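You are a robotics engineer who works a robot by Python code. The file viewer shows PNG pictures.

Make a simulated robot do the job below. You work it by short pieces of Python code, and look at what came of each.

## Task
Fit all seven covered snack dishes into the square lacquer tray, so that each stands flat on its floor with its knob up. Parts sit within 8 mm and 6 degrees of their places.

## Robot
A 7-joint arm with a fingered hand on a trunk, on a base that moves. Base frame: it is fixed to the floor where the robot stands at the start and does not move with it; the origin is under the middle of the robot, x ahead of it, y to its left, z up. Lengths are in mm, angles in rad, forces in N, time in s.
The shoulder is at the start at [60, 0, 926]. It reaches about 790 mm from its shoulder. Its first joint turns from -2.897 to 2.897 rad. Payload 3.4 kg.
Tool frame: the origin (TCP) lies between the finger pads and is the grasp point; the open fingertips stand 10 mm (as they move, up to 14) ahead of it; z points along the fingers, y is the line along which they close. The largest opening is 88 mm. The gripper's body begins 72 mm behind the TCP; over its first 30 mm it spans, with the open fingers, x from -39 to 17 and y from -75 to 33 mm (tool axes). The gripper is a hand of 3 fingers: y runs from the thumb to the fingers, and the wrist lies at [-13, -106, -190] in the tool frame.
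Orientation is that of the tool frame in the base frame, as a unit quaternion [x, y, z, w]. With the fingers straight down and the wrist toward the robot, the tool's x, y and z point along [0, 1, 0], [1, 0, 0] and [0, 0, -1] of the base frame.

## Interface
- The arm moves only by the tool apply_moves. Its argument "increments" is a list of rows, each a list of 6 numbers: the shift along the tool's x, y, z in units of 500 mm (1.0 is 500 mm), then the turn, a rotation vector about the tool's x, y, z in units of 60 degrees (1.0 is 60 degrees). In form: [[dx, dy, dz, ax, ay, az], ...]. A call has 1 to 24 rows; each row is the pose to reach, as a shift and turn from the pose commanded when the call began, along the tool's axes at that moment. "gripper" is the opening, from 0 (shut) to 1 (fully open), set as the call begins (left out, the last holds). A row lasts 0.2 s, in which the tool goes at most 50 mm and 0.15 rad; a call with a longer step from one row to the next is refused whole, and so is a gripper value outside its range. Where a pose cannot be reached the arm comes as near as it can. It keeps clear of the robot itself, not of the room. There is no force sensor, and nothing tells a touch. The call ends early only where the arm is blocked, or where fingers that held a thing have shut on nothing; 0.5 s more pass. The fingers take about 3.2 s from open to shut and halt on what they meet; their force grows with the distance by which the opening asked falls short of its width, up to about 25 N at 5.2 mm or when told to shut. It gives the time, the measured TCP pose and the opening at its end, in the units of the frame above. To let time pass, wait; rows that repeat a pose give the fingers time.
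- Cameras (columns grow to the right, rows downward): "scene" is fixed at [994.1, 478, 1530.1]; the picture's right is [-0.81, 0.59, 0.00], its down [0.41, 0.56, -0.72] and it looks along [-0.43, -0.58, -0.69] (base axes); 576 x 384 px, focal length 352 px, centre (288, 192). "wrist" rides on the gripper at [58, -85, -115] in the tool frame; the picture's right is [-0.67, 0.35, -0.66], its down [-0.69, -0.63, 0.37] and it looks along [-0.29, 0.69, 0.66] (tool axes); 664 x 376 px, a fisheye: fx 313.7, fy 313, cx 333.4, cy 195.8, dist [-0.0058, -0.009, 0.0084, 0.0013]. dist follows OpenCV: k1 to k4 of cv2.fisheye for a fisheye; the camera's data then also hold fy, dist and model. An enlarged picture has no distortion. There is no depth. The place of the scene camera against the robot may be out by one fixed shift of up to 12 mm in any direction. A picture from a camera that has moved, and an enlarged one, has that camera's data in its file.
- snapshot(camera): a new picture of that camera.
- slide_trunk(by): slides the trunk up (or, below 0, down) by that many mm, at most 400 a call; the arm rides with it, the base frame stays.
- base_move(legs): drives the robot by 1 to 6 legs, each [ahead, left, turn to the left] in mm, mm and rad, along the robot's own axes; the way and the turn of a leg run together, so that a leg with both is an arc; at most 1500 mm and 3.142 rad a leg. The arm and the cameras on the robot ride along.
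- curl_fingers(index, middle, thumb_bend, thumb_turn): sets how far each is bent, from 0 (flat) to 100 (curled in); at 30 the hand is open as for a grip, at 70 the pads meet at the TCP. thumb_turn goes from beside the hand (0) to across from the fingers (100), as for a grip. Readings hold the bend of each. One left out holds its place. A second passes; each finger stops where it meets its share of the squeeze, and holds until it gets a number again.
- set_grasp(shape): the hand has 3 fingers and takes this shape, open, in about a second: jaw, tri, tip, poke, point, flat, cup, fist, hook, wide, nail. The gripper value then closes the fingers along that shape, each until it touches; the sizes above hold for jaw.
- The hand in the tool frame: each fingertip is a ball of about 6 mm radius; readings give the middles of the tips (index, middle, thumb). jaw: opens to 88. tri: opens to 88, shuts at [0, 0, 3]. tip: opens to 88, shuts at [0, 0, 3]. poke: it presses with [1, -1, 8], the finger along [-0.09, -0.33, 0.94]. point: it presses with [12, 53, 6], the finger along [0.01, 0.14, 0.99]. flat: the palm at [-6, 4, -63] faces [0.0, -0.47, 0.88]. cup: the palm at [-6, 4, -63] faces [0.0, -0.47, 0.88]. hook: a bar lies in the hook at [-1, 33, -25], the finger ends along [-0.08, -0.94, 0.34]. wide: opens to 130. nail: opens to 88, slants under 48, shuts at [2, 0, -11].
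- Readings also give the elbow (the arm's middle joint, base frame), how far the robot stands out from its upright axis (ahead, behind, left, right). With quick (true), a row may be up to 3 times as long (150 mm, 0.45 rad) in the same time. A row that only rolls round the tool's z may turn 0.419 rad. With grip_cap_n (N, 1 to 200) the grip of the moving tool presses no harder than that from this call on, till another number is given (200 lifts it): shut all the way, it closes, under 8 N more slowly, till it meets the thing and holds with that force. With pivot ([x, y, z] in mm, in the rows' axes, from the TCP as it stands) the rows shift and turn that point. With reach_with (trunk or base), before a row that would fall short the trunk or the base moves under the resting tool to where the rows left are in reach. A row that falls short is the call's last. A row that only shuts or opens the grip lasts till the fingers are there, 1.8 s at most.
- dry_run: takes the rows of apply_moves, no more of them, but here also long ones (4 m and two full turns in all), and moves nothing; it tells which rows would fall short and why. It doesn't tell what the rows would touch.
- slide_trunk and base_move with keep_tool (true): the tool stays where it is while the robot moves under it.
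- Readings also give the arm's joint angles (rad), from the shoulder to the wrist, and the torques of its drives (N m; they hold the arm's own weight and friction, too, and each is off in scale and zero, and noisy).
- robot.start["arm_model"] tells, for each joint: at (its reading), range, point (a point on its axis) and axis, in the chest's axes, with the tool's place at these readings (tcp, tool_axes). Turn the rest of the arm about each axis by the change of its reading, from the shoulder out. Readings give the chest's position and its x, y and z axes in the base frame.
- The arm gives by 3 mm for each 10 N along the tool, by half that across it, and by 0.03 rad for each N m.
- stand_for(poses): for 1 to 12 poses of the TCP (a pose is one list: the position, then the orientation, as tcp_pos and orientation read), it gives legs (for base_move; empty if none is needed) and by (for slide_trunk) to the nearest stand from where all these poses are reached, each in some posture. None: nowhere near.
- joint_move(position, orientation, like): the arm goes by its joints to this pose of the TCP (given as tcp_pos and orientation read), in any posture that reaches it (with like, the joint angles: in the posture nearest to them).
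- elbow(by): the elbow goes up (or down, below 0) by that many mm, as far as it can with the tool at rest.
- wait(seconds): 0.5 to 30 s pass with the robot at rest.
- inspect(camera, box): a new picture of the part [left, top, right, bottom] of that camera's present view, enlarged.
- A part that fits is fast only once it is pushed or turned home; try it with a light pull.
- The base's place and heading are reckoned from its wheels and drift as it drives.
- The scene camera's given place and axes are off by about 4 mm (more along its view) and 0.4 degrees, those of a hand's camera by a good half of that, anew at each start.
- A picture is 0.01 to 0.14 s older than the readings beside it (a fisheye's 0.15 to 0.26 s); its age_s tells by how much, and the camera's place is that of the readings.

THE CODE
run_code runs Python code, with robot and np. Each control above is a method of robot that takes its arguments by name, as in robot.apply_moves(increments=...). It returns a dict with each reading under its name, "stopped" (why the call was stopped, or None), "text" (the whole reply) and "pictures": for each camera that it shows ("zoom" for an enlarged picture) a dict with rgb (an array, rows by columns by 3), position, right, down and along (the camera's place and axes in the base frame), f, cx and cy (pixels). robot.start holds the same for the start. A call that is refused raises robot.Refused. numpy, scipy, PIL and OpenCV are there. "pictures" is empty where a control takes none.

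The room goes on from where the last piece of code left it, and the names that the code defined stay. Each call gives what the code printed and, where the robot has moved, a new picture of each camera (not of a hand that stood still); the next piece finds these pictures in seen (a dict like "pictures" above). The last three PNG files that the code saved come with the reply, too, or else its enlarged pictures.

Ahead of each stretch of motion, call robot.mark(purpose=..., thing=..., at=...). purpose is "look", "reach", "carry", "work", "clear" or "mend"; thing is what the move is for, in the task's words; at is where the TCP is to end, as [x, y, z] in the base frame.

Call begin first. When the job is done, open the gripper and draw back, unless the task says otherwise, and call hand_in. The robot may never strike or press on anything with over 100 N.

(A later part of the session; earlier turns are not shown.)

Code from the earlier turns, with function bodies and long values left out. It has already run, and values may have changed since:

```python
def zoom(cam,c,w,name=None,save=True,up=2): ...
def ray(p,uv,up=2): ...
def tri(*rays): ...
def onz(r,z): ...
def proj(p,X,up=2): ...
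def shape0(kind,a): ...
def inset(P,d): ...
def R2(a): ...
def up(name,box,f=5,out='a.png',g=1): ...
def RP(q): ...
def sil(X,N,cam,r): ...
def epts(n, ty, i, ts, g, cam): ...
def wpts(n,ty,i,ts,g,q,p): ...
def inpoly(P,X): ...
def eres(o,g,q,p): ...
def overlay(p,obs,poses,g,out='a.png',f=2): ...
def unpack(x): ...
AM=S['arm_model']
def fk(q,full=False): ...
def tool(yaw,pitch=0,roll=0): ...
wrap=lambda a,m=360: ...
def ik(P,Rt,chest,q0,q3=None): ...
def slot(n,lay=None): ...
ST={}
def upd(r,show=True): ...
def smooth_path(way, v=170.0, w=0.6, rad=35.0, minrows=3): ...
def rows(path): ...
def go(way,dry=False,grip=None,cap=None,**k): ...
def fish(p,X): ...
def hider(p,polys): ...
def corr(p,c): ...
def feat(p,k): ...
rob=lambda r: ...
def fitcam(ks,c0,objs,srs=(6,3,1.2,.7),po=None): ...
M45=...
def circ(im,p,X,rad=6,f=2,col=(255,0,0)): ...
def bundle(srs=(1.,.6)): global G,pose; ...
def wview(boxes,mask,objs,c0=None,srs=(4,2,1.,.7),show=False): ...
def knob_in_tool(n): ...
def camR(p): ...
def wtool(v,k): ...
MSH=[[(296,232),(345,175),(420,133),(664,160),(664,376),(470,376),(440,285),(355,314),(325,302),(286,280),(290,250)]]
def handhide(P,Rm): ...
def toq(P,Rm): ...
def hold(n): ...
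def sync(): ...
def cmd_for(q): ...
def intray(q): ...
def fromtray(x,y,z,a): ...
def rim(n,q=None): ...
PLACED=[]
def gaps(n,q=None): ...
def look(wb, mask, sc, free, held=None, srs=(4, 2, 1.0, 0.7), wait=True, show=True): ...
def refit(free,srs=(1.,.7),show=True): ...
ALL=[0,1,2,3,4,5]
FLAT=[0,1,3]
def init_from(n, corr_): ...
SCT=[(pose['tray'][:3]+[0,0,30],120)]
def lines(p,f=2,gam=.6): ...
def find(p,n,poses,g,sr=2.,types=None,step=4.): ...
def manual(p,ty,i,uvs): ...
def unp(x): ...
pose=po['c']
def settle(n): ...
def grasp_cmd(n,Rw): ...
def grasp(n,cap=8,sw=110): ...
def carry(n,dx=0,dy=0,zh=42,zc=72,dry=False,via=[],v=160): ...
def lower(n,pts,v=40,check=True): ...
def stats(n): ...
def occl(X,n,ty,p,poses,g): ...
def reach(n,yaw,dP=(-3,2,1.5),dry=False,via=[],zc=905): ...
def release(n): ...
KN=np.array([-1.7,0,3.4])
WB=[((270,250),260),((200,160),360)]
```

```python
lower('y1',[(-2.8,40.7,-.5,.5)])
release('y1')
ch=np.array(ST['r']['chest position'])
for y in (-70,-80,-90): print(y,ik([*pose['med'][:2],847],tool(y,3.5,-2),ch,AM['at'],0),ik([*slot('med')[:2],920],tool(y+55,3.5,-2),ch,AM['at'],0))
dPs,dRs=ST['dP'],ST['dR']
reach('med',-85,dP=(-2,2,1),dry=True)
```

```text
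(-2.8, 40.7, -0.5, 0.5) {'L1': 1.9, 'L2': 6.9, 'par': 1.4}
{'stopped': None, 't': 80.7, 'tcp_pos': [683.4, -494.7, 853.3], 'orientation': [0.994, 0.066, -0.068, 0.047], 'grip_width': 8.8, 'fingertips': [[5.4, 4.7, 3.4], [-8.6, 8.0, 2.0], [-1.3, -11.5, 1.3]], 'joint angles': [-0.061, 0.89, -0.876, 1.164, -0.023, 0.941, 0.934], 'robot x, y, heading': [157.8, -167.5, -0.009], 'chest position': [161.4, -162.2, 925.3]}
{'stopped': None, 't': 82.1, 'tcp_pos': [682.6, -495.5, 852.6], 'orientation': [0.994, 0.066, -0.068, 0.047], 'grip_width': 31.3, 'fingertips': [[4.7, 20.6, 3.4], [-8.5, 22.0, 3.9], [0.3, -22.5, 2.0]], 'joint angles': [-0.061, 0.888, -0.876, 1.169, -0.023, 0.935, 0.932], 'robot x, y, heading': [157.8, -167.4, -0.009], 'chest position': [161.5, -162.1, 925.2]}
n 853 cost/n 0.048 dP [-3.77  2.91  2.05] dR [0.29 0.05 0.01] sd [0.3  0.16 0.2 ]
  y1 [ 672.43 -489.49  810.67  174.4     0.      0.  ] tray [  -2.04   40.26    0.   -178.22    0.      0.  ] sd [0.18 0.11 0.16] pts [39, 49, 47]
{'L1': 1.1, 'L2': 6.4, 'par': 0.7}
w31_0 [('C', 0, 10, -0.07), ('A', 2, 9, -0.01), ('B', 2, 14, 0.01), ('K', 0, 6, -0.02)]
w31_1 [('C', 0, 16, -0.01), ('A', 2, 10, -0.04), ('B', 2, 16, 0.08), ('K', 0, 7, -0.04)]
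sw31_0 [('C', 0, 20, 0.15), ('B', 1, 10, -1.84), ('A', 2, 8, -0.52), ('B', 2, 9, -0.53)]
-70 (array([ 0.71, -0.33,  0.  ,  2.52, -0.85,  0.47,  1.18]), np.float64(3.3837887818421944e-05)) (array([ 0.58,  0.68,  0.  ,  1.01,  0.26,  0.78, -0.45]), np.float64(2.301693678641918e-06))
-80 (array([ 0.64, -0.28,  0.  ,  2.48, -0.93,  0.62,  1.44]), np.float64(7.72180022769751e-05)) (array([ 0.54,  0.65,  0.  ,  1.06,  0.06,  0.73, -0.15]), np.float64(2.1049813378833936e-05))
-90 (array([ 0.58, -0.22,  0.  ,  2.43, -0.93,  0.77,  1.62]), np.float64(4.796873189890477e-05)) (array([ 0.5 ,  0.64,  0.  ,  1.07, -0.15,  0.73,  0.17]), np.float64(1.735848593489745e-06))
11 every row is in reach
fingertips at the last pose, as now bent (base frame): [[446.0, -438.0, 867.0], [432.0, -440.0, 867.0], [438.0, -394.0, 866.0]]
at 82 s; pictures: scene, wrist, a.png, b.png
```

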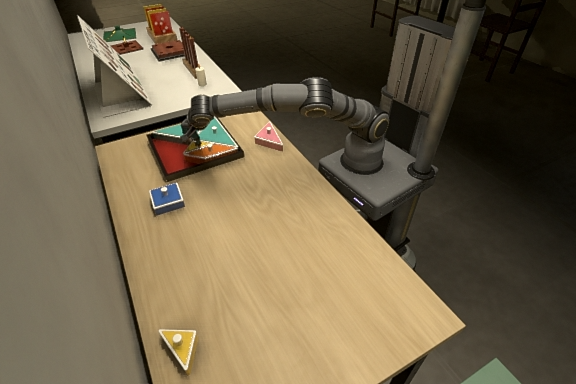

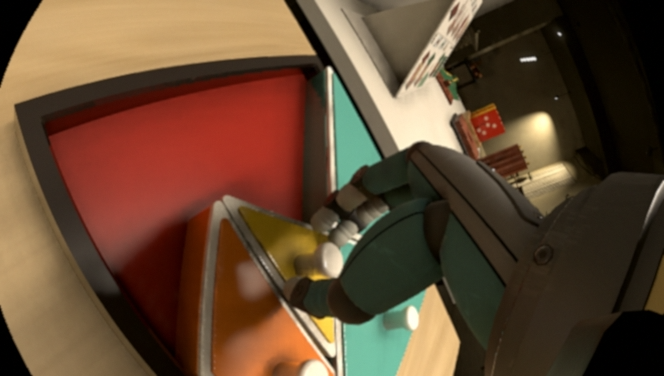

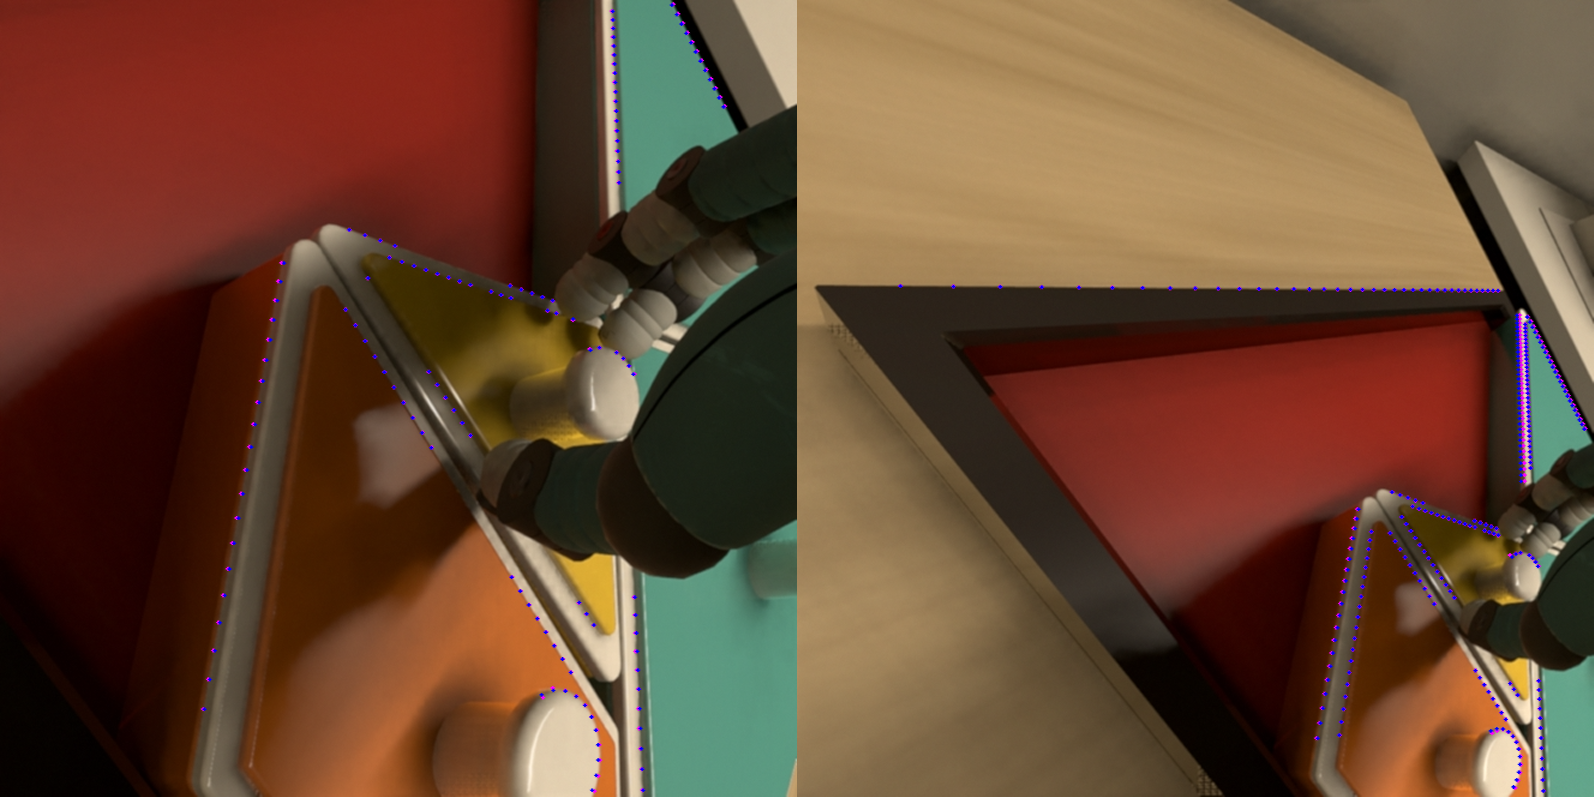

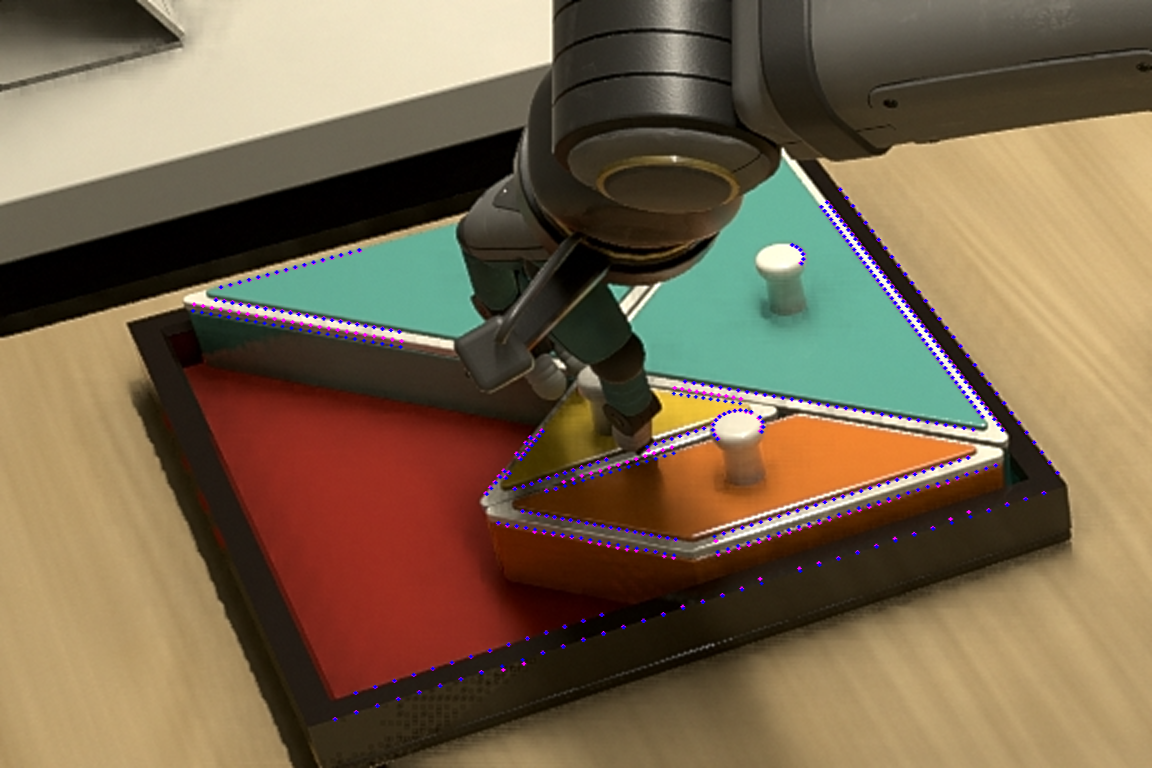

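```python
def grasp(n,cap=8,sw=110):
    P,Rm=grasp_cmd(n,ST['Rw']);go([(P+[0,0,10],Rm),(P,Rm)],v=60)
    upd(robot.apply_moves(increments=[[0]*6],gripper=0,grip_cap_n=cap))
    look([((260,240),340)],MSH,[(pose[n][:3]+[0,0,25],sw)],{n:ALL});hold(n);print(knob_in_tool(n),ST['r']['fingertips'],ST['r']['grip_width'])
reach('med',-82,dP=(-2,2,1))
look([((260,240),340),((160,150),300)],M45,[(pose['med'][:3]+[0,0,25],96)]+SCT,{});print(knob_in_tool('med'))
refit({m:FLAT for m in PLACED},srs=(.8,.6));print({m:gaps(m) for m in PLACED})
```

```text
{'stopped': None, 't': 85.0, 'tcp_pos': [438.7, -417.1, 868.5], 'orientation': [0.997, 0.072, -0.018, 0.034], 'grip_width': 30.5, 'fingertips': [[4.7, 20.6, 3.4], [-8.5, 22.0, 3.9], [0.2, -23.2, 3.0]], 'joint angles': [-1.524, 0.49, -2.278, 2.414, -0.201, 0.525, 0.846], 'robot x, y, heading': [157.7, -167.5, -0.009], 'chest position': [160.9, -161.9, 925.3]}
n 1967 cost/n 0.046 dP [-1.66  1.98  1.37] dR [-0.16  0.47  0.03] sd [0.15 0.13 0.14]
[-1.03 -1.48 25.73]
n 2008 cost/n 0.038 dP [-1.77  1.8   1.21] dR [-0.08  0.37  0.03] sd [0.19 0.15 0.16]
  L1 [ 589.62 -519.91  810.67  -97.07    0.      0.  ] tray [-80.26  -0.55   0.   -89.69   0.     0.  ] sd [0.05 0.1  0.04] pts [121, 189, 92, 215]
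  L2 [ 657.39 -608.92  810.67   -7.77    0.      0.  ] tray [ -1.62 -80.12   0.    -0.39   0.     0.  ] sd [0.11 0.12 0.08] pts [3, 177, 0, 185]
  par [ 649.31 -436.35  810.67   -7.7     0.      0.  ] tray [-31.79  89.99   0.    -0.32   0.     0.  ] sd [0.13 0.1  0.09] pts [4, 111, 44, 134]
  y1 [ 672.95 -489.87  810.67  174.36    0.      0.  ] tray [  -1.48   39.95    0.   -178.26    0.      0.  ] sd [0.18 0.11 0.24] pts [0, 49, 0, 95]
{'L1': {'near': 0.1, 'left': 7.0, 'right': 5.5, 'L2': 0.9, 'par': 2.7, 'y1': 1.1}, 'L2': {'far': 8.1, 'near': 4.4, 'right': 0.1, 'L1': 0.9, 'y1': 6.1}, 'par': {'near': 4.2, 'left': 0.4, 'L1': 2.7, 'y1': 0.6}, 'y1': {'L1': 1.1, 'L2': 6.1, 'par': 0.6}}
at 85 s; pictures: scene, wrist, a.png, b.png
```

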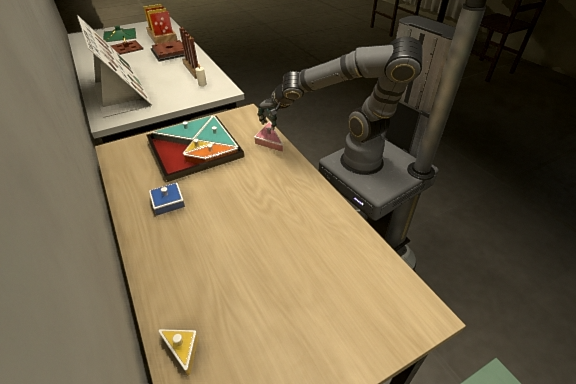

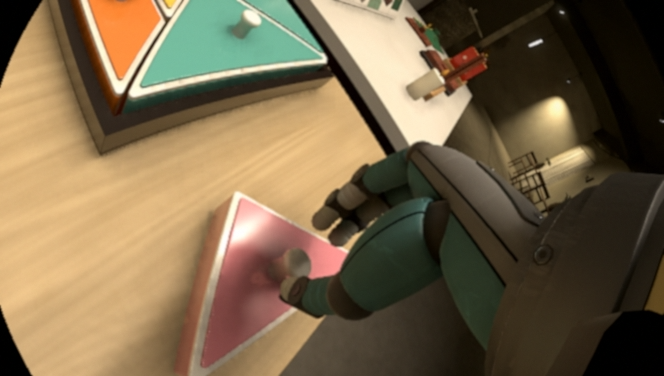

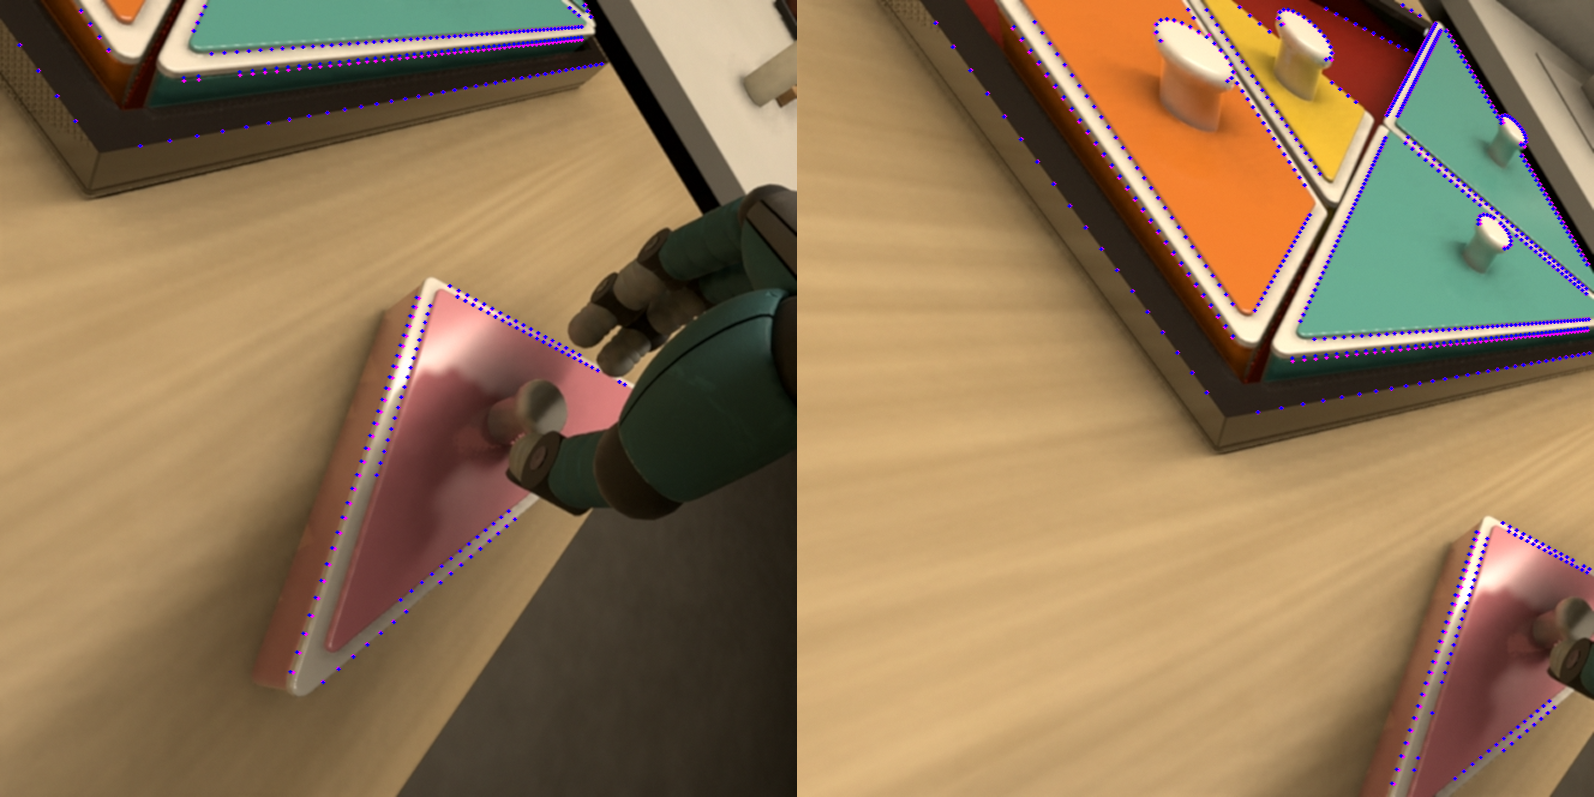

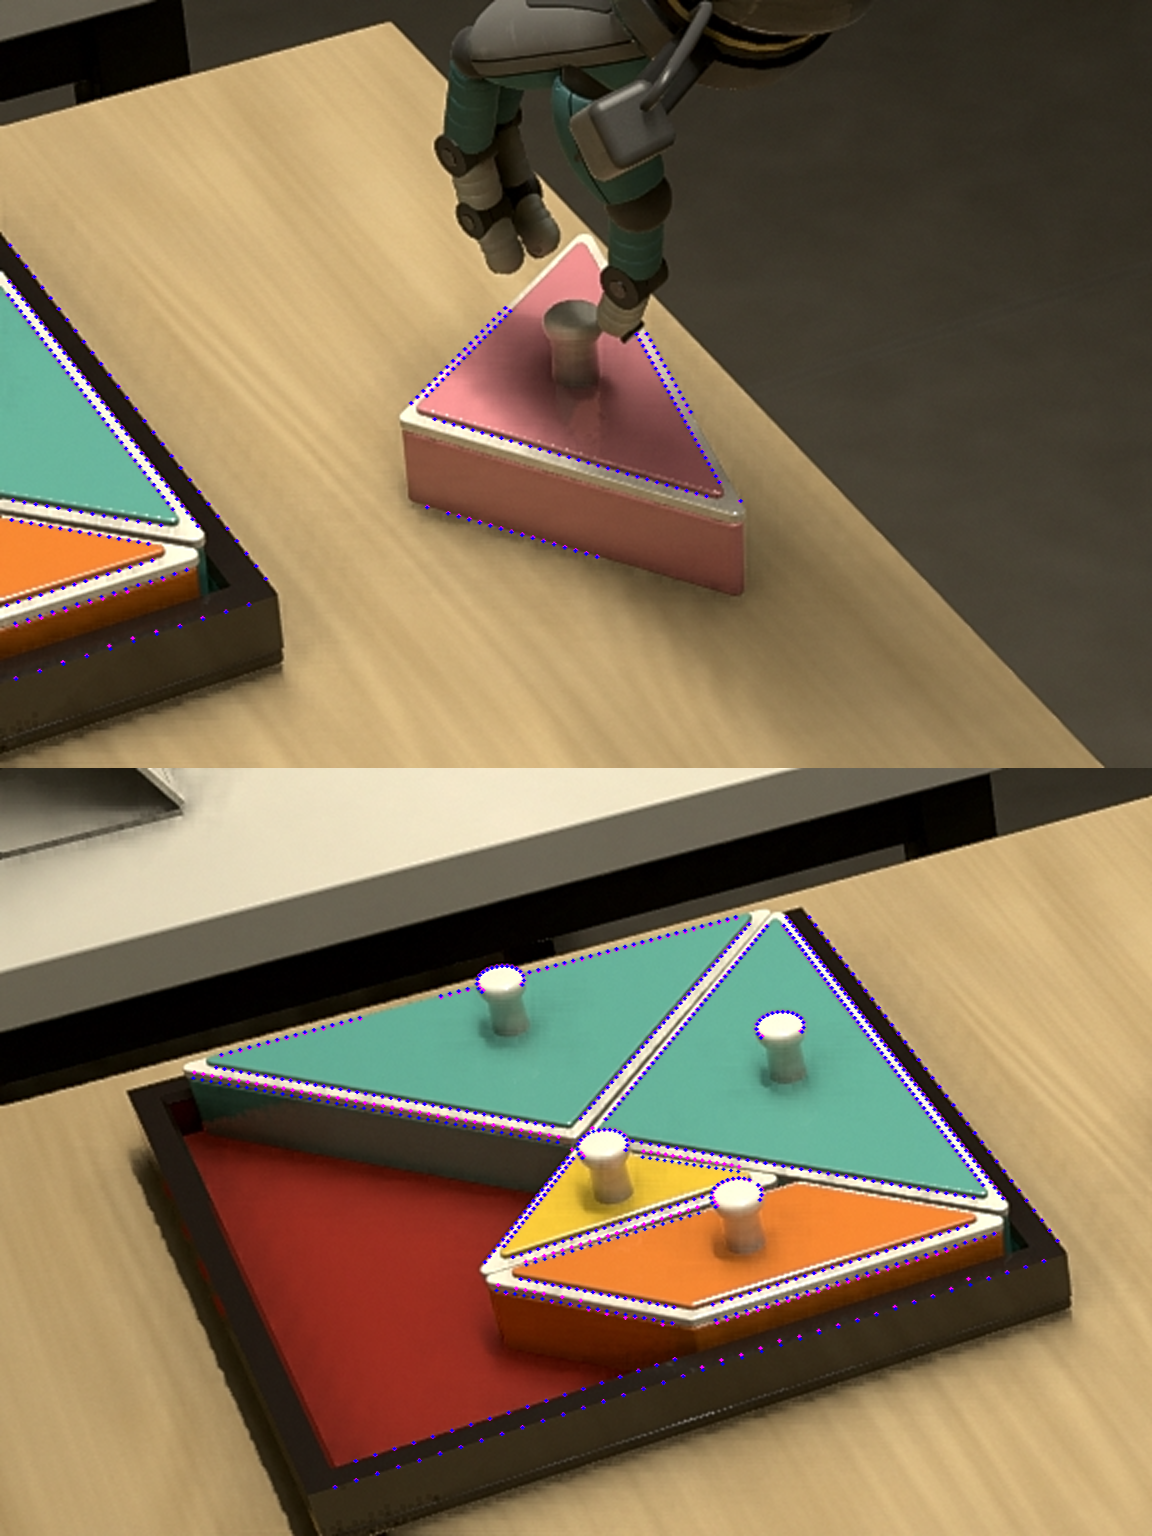

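```python
print(ST['r']['elbow'],ST['r']['joint torques'])
grasp('med',8);kn=knob_in_tool('med')
if 4<ST['r']['grip_width']<14 and abs(kn-KN)[0]<2.5 and abs(kn-KN).max()<5:
    ST['dP']=np.array([-3.5,3.5,.8]);ST['dR']=np.eye(3)
    carry('med',0,0,zc=70,dry=True);carry('med',0,0,zc=70)
    WB=[((250,240),300),((300,260),400)]
    look(WB,MSH,SCT,{'med':ALL},held='med',srs=(6,3,1.5,.7));print(ST['r']['fingertips'],gaps('med'));stats('med')
```

```text
[254.1, -61.3, 1164.1] [0.38, 1.17, -1.53, -3.99, -0.13, -0.23, 0.04]
{'stopped': None, 't': 86.6, 'tcp_pos': [439.4, -417.4, 846.8], 'orientation': [0.997, 0.071, -0.018, 0.034], 'grip_width': 30.5, 'fingertips': [[4.7, 20.6, 3.4], [-8.5, 22.0, 3.9], [0.2, -23.2, 3.0]], 'joint angles': [-1.442, 0.473, -2.175, 2.452, -0.229, 0.45, 0.908], 'robot x, y, heading': [157.8, -167.4, -0.009], 'chest position': [161.0, -161.9, 925.3]}
{'stopped': None, 't': 88.4, 'tcp_pos': [438.6, -416.7, 846.5], 'orientation': [0.997, 0.071, -0.018, 0.034], 'grip_width': 7.2, 'fingertips': [[5.2, 9.0, 2.9], [-10.4, 9.5, 3.4], [-0.2, -10.5, 1.9]], 'joint angles': [-1.468, 0.461, -2.196, 2.454, -0.267, 0.454, 0.941], 'robot x, y, heading': [157.8, -167.4, -0.009], 'chest position': [161.0, -161.9, 924.9]}
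n 573 cost/n 0.027 dP [-2.52  1.7   1.11] dR [-0.15  0.24  0.05] sd [1.28 0.77 0.61]
  med [ 434.58 -414.93  802.87 -107.98   -0.06   -0.17] tray [-247.5    83.65   -7.79 -100.6    -0.04   -0.17] sd [0.45 0.71 0.53 0.3  0.3  0.48] pts [90, 127]
[-1.44  0.08  3.5 ] [[5.2, 9.0, 2.9], [-10.4, 9.5, 3.4], [0.4, -10.7, 3.6]] 6.3
19 every row is in reach
fingertips at the last pose, as now bent (base frame): [[773.0, -464.0, 894.0], [766.0, -478.0, 894.0], [753.0, -460.0, 893.0]]
{'stopped': None, 't': 93.1, 'tcp_pos': [762.4, -465.0, 898.0], 'orientation': [0.849, 0.527, -0.002, 0.037], 'grip_width': 6.7, 'fingertips': [[5.2, 9.0, 2.9], [-9.0, 7.6, 4.3], [0.6, -9.5, 1.9]], 'joint angles': [-2.065, -0.937, -2.021, 1.082, -1.105, 0.883, 0.391], 'robot x, y, heading': [157.8, -167.4, -0.009], 'chest position': [161.5, -162.5, 925.0]}
n 1382 cost/n 0.038 dP [-4.23  2.68  1.33] dR [-0.04  0.15  0.01] sd [0.31 0.15 0.17]
  med [ 757.22 -460.96  853.51  -52.56    1.74   -0.81] tray [ 78.38  79.44  42.84 -45.19   1.83  -0.58] sd [0.12 0.24 0.15 0.11 0.28 0.22] pts [100, 105, 103]
[[5.2, 9.0, 2.9], [-9.6, 9.0, 4.8], [0.6, -9.5, 1.9]] {'far': 2.5, 'left': 1.3, 'par': 2.9, 'y1': 6.0}
w34_0 [('A', 0, 16, 0.03), ('B', 0, 20, -0.0), ('A', 1, 4, 0.15), ('B', 1, 11, -0.13), ('C', 2, 24, 0.02), ('D', 2, 25, -0.28)]
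w34_1 [('A', 0, 16, -0.06), ('B', 0, 20, -0.04), ('A', 1, 4, 0.16), ('B', 1, 11, -0.02), ('C', 2, 29, 0.01), ('D', 2, 25, -0.29)]
sw34_0 [('A', 0, 14, -0.03), ('C', 1, 26, 0.0), ('D', 1, 26, -0.17), ('C', 2, 27, -0.03), ('D', 2, 10, -0.06)]
at 94 s; pictures: scene, wrist, a.png, b.png
```

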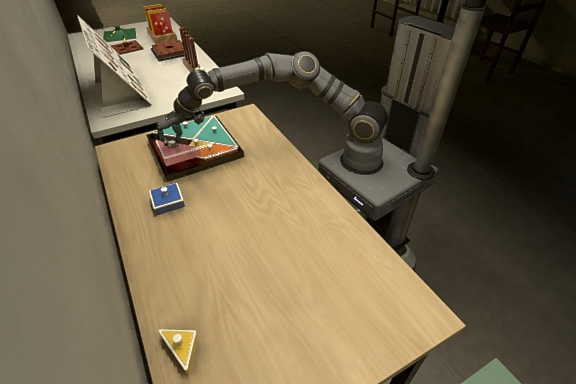

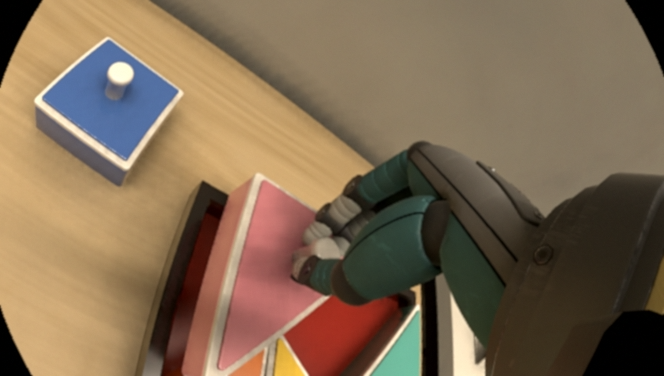

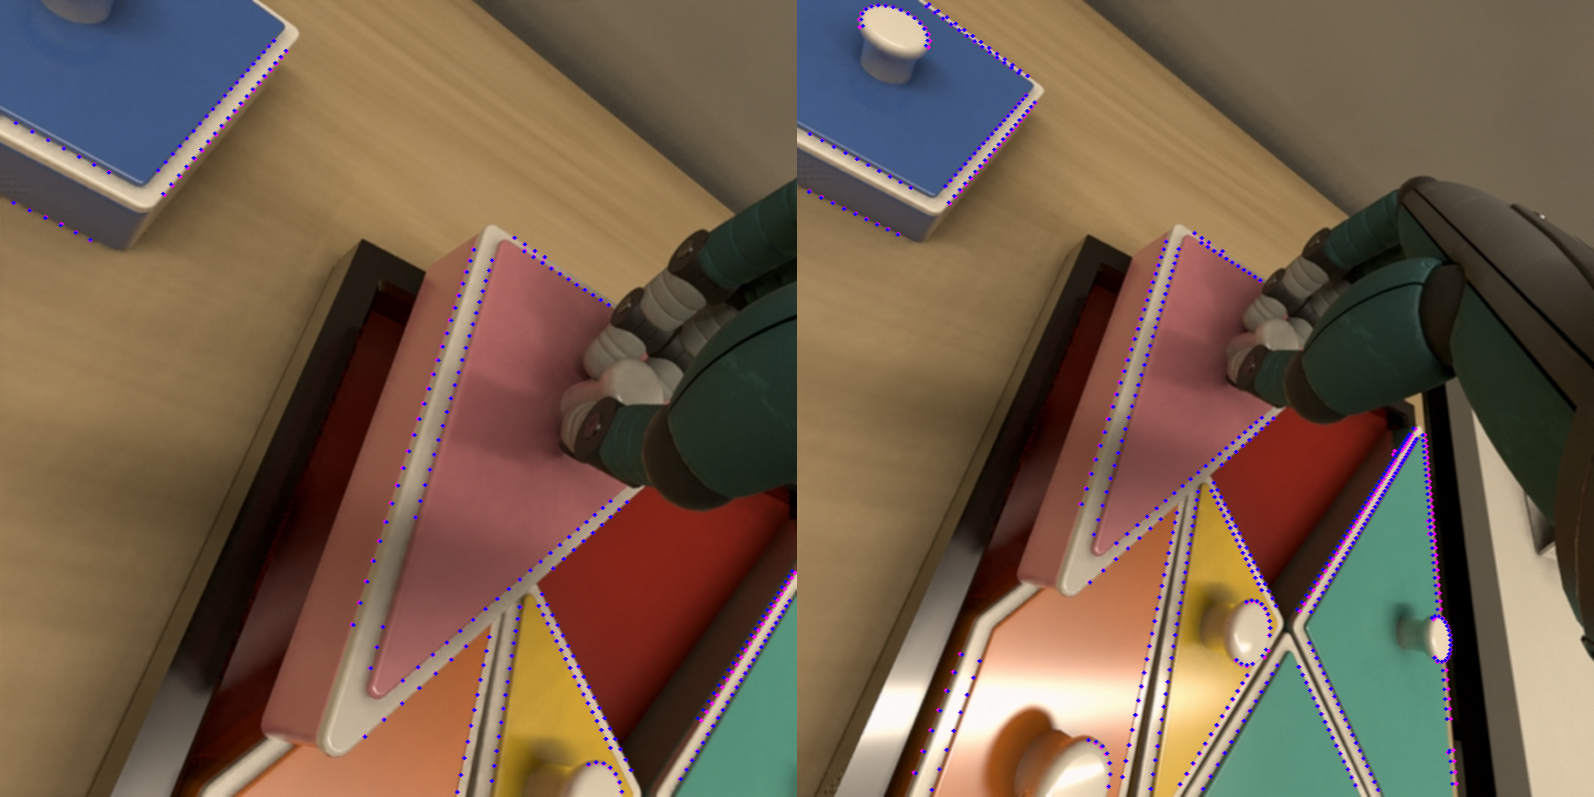

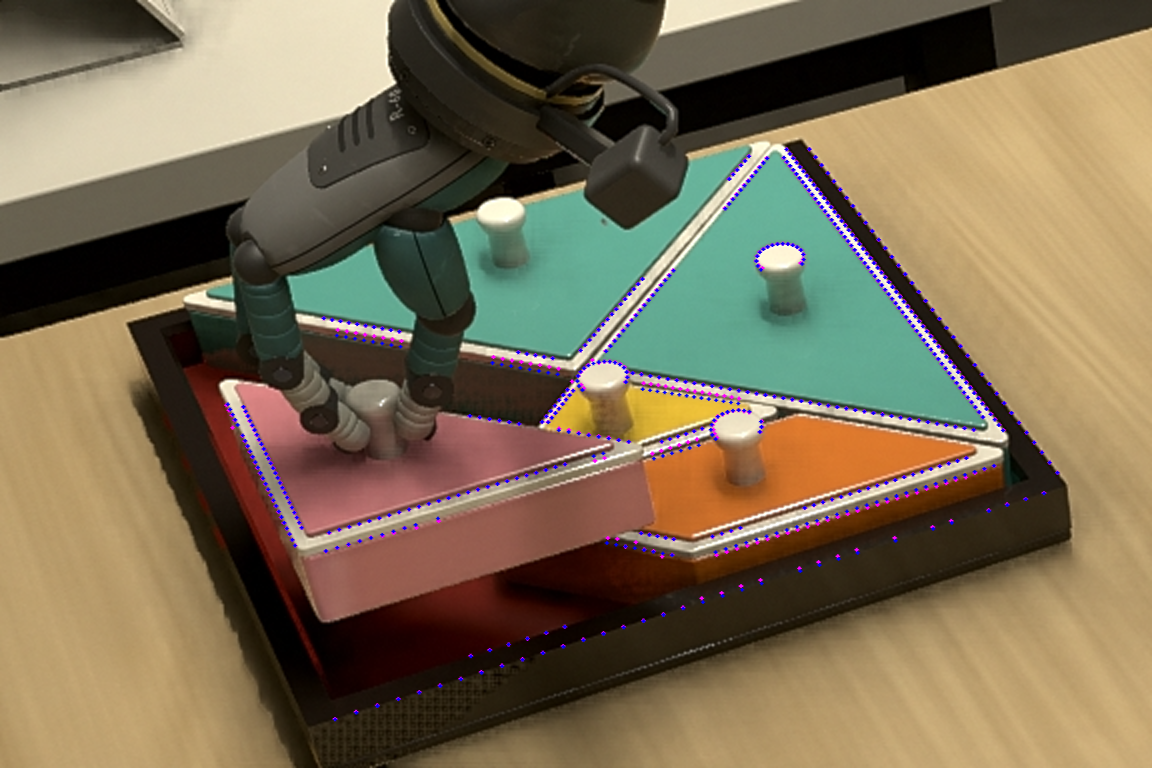

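```python
lower('med',[(79,79,34),(78.4,78.5,18),(79.2,79.2,3)])
look(WB,MSH,SCT,{'med':ALL},held='med',srs=(2.5,1.2,.7));print(ST['r']['fingertips'],gaps('med'));stats('med')
```

```text
(79, 79, 34) {'far': 2.0, 'left': 2.0, 'par': 2.8, 'y1': 6.2}
(78.4, 78.5, 18) {'far': 2.6, 'left': 2.5, 'par': 2.0, 'y1': 5.4}
(79.2, 79.2, 3) {'far': 1.8, 'left': 1.8, 'par': 3.1, 'y1': 6.4}
{'stopped': None, 't': 95.6, 'tcp_pos': [764.2, -463.9, 855.9], 'orientation': [0.848, 0.528, -0.014, 0.047], 'grip_width': 6.9, 'fingertips': [[5.0, 7.9, 2.9], [-9.6, 9.0, 4.8], [0.6, -9.5, 1.9]], 'joint angles': [-2.07, -0.958, -2.086, 1.166, -1.182, 0.792, 0.48], 'robot x, y, heading': [157.8, -167.4, -0.009], 'chest position': [161.5, -162.5, 925.0]}
n 1157 cost/n 0.037 dP [-3.71  2.26  0.34] dR [ 0.14  0.15 -0.29] sd [0.43 0.17 0.21]
  med [ 758.05 -461.12  812.91  -51.52    0.93    0.31] tray [ 79.23  79.39   2.25 -44.14   0.88   0.42] sd [0.14 0.28 0.23 0.15 0.34 0.29] pts [97, 100, 115]
[[5.0, 7.9, 2.9], [-9.6, 9.0, 4.8], [0.6, -9.5, 1.9]] {'far': 0.7, 'left': 1.0, 'par': 2.1, 'y1': 6.4}
w35_0 [('B', 0, 20, 0.02), ('A', 1, 11, 0.02), ('B', 1, 11, -0.06), ('C', 2, 26, 0.02), ('D', 2, 29, -0.19)]
w35_1 [('B', 0, 20, -0.0), ('A', 1, 11, 0.06), ('B', 1, 11, -0.02), ('C', 2, 29, 0.03), ('D', 2, 29, -0.57)]
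sw35_0 [('B', 0, 12, -0.17), ('C', 1, 26, 0.02), ('D', 1, 27, -0.57), ('C', 2, 21, -0.07), ('D', 2, 29, -1.07)]
at 96 s; pictures: scene, wrist, a.png, b.png
```

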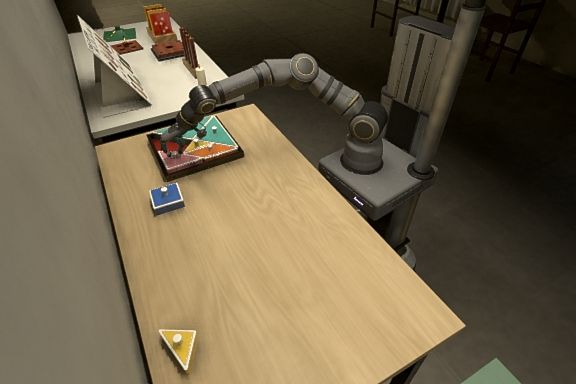

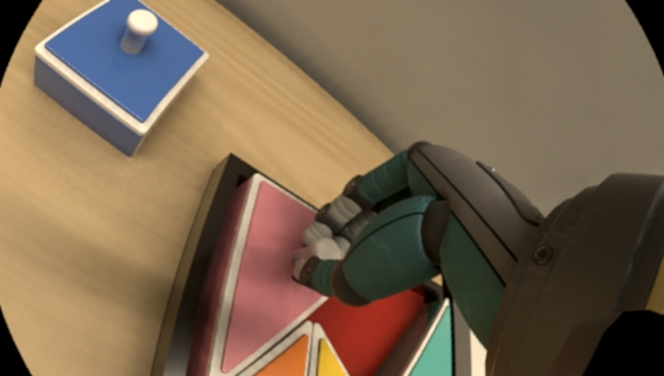

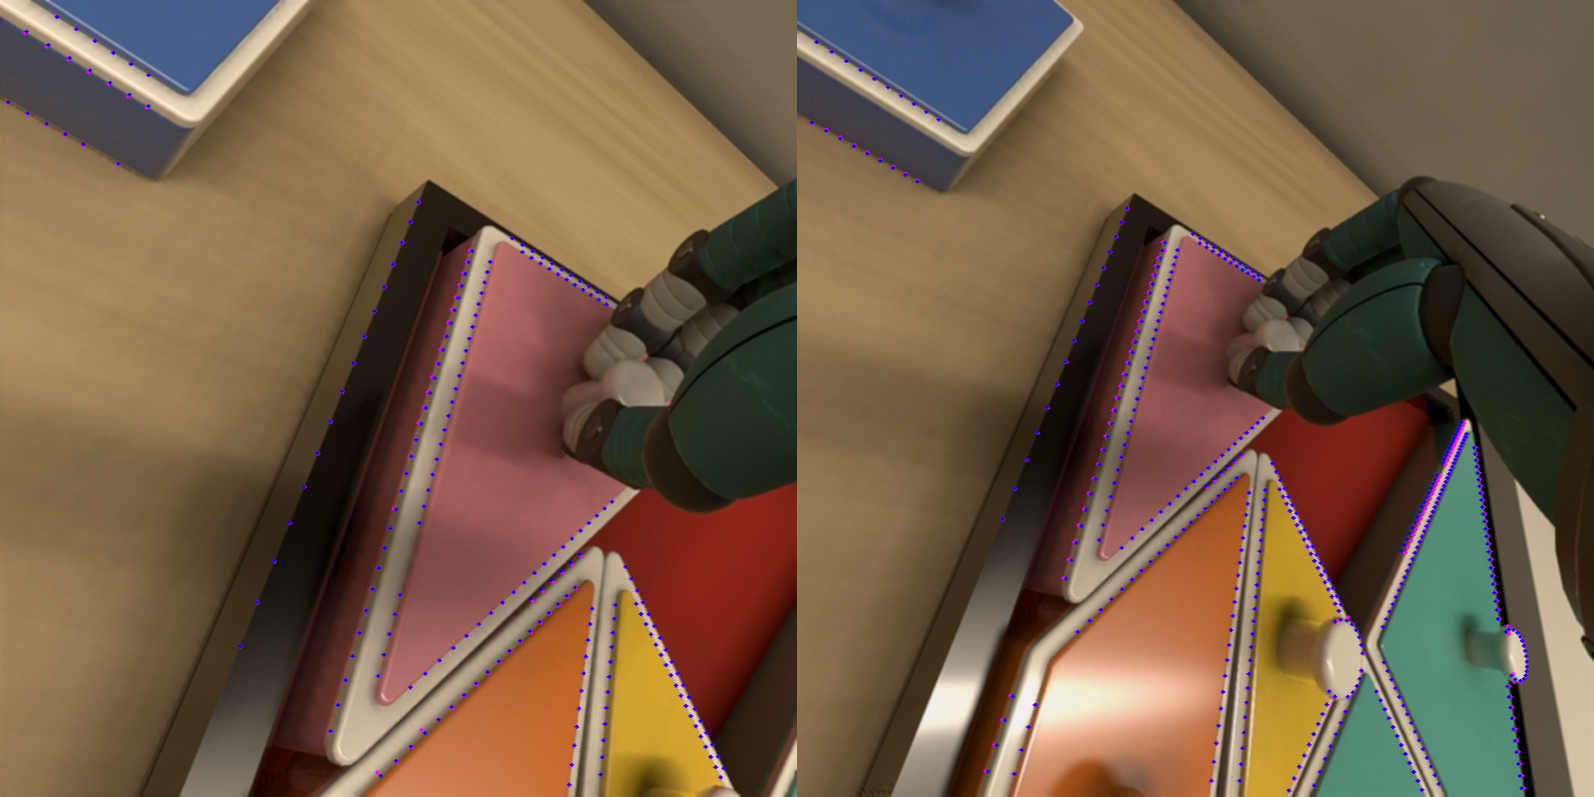

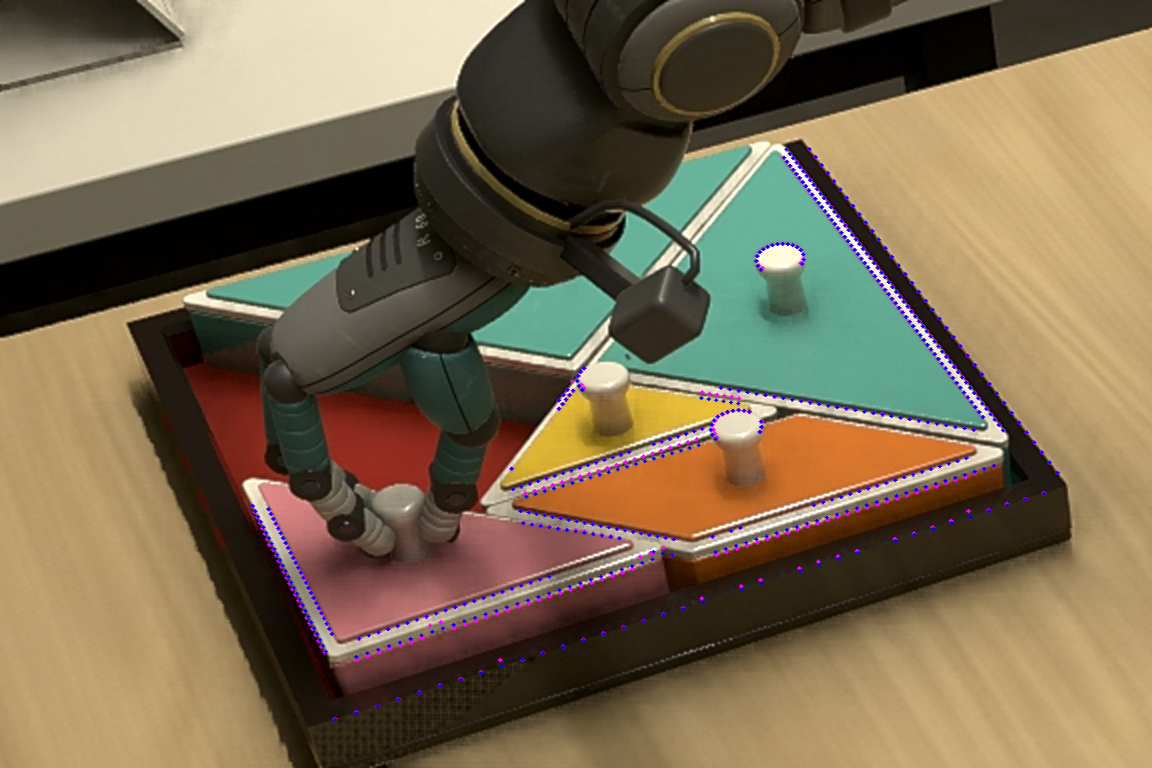

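```python
lower('med',[(79.7,79.7,-.5,.2)])
release('med')
reach('sq',-8,dP=(-4.2,2,.5),dry=True)
q=intray(pose['med'])
if min(gaps('med').values())>-.5:
    reach('sq',-8,dP=(-4.2,2,.5))
    look([((260,240),340)],M45,[(pose['sq'][:3]+[0,0,25],96)]+SCT,{'med':FLAT},srs=(3,1.5,.7));print(knob_in_tool('sq'),gaps('med'))
```

```text
(79.7, 79.7, -0.5, 0.2) {'far': 1.0, 'left': 1.1, 'par': 3.5, 'y1': 7.0}
{'stopped': None, 't': 96.9, 'tcp_pos': [764.5, -463.5, 853.4], 'orientation': [0.85, 0.523, -0.018, 0.053], 'grip_width': 6.9, 'fingertips': [[5.0, 7.9, 2.9], [-8.7, 7.9, 4.4], [-0.2, -10.9, 1.9]], 'joint angles': [-2.08, -0.949, -2.103, 1.182, -1.203, 0.782, 0.513], 'robot x, y, heading': [157.8, -167.4, -0.009], 'chest position': [161.3, -162.4, 925.0]}
{'stopped': None, 't': 98.4, 'tcp_pos': [764.4, -463.6, 853.1], 'orientation': [0.85, 0.523, -0.018, 0.053], 'grip_width': 31.9, 'fingertips': [[5.0, 20.6, 3.0], [-10.4, 22.6, 2.8], [0.2, -22.9, 1.9]], 'joint angles': [-2.08, -0.949, -2.105, 1.182, -1.203, 0.782, 0.515], 'robot x, y, heading': [157.8, -167.5, -0.009], 'chest position': [161.4, -162.4, 925.0]}
n 1115 cost/n 0.039 dP [-3.29  2.46  0.48] dR [ 0.27  0.45 -0.16] sd [0.28 0.13 0.19]
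  med [ 758.99 -460.62  810.67  -51.99    0.      0.  ] tray [ 80.1   80.01   0.   -44.61   0.     0.  ] sd [0.09 0.1  0.1 ] pts [83, 98, 100]
{'far': 0.4, 'left': 0.7, 'par': 3.7, 'y1': 7.4}
w36_0 [('B', 0, 13, -0.02), ('A', 1, 11, -0.0), ('B', 1, 10, -0.14), ('C', 2, 20, 0.01), ('D', 2, 29, -0.44)]
w36_1 [('B', 0, 13, -0.05), ('A', 1, 11, -0.07), ('B', 1, 10, -0.1), ('C', 2, 29, 0.01), ('D', 2, 29, -0.56), ('K', 0, 6, 0.11)]
sw36_0 [('C', 1, 23, 0.16), ('D', 1, 25, -0.41), ('C', 2, 25, -0.01), ('D', 2, 27, -0.94)]
9 every row is in reach
fingertips at the last pose, as now bent (base frame): [[873.0, -332.0, 867.0], [872.0, -347.0, 868.0], [829.0, -331.0, 866.0]]
{'stopped': None, 't': 100.6, 'tcp_pos': [851.9, -332.9, 868.4], 'orientation': [0.753, 0.657, 0.005, 0.035], 'grip_width': 32.1, 'fingertips': [[5.0, 20.6, 3.0], [-10.4, 22.6, 2.8], [0.2, -22.9, 1.9]], 'joint angles': [-2.433, -1.131, -1.983, 0.806, -1.138, 0.913, 0.187], 'robot x, y, heading': [157.8, -167.4, -0.009], 'chest position': [161.6, -162.3, 925.0]}
n 679 cost/n 0.036 dP [-5.41  3.08  1.45] dR [-0.1  -0.15  0.34] sd [0.77 0.77 0.68]
  med [ 759.11 -460.58  810.67  -51.77    0.      0.  ] tray [ 80.21  80.06   0.   -44.39   0.     0.  ] sd [0.19 0.22 0.27] pts [47, 10, 20]
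[-1.77 -0.15 26.41] {'far': -0.0, 'left': 0.5, 'par': 3.6, 'y1': 7.6}
at 101 s; pictures: scene, wrist, a.png, b.png
```

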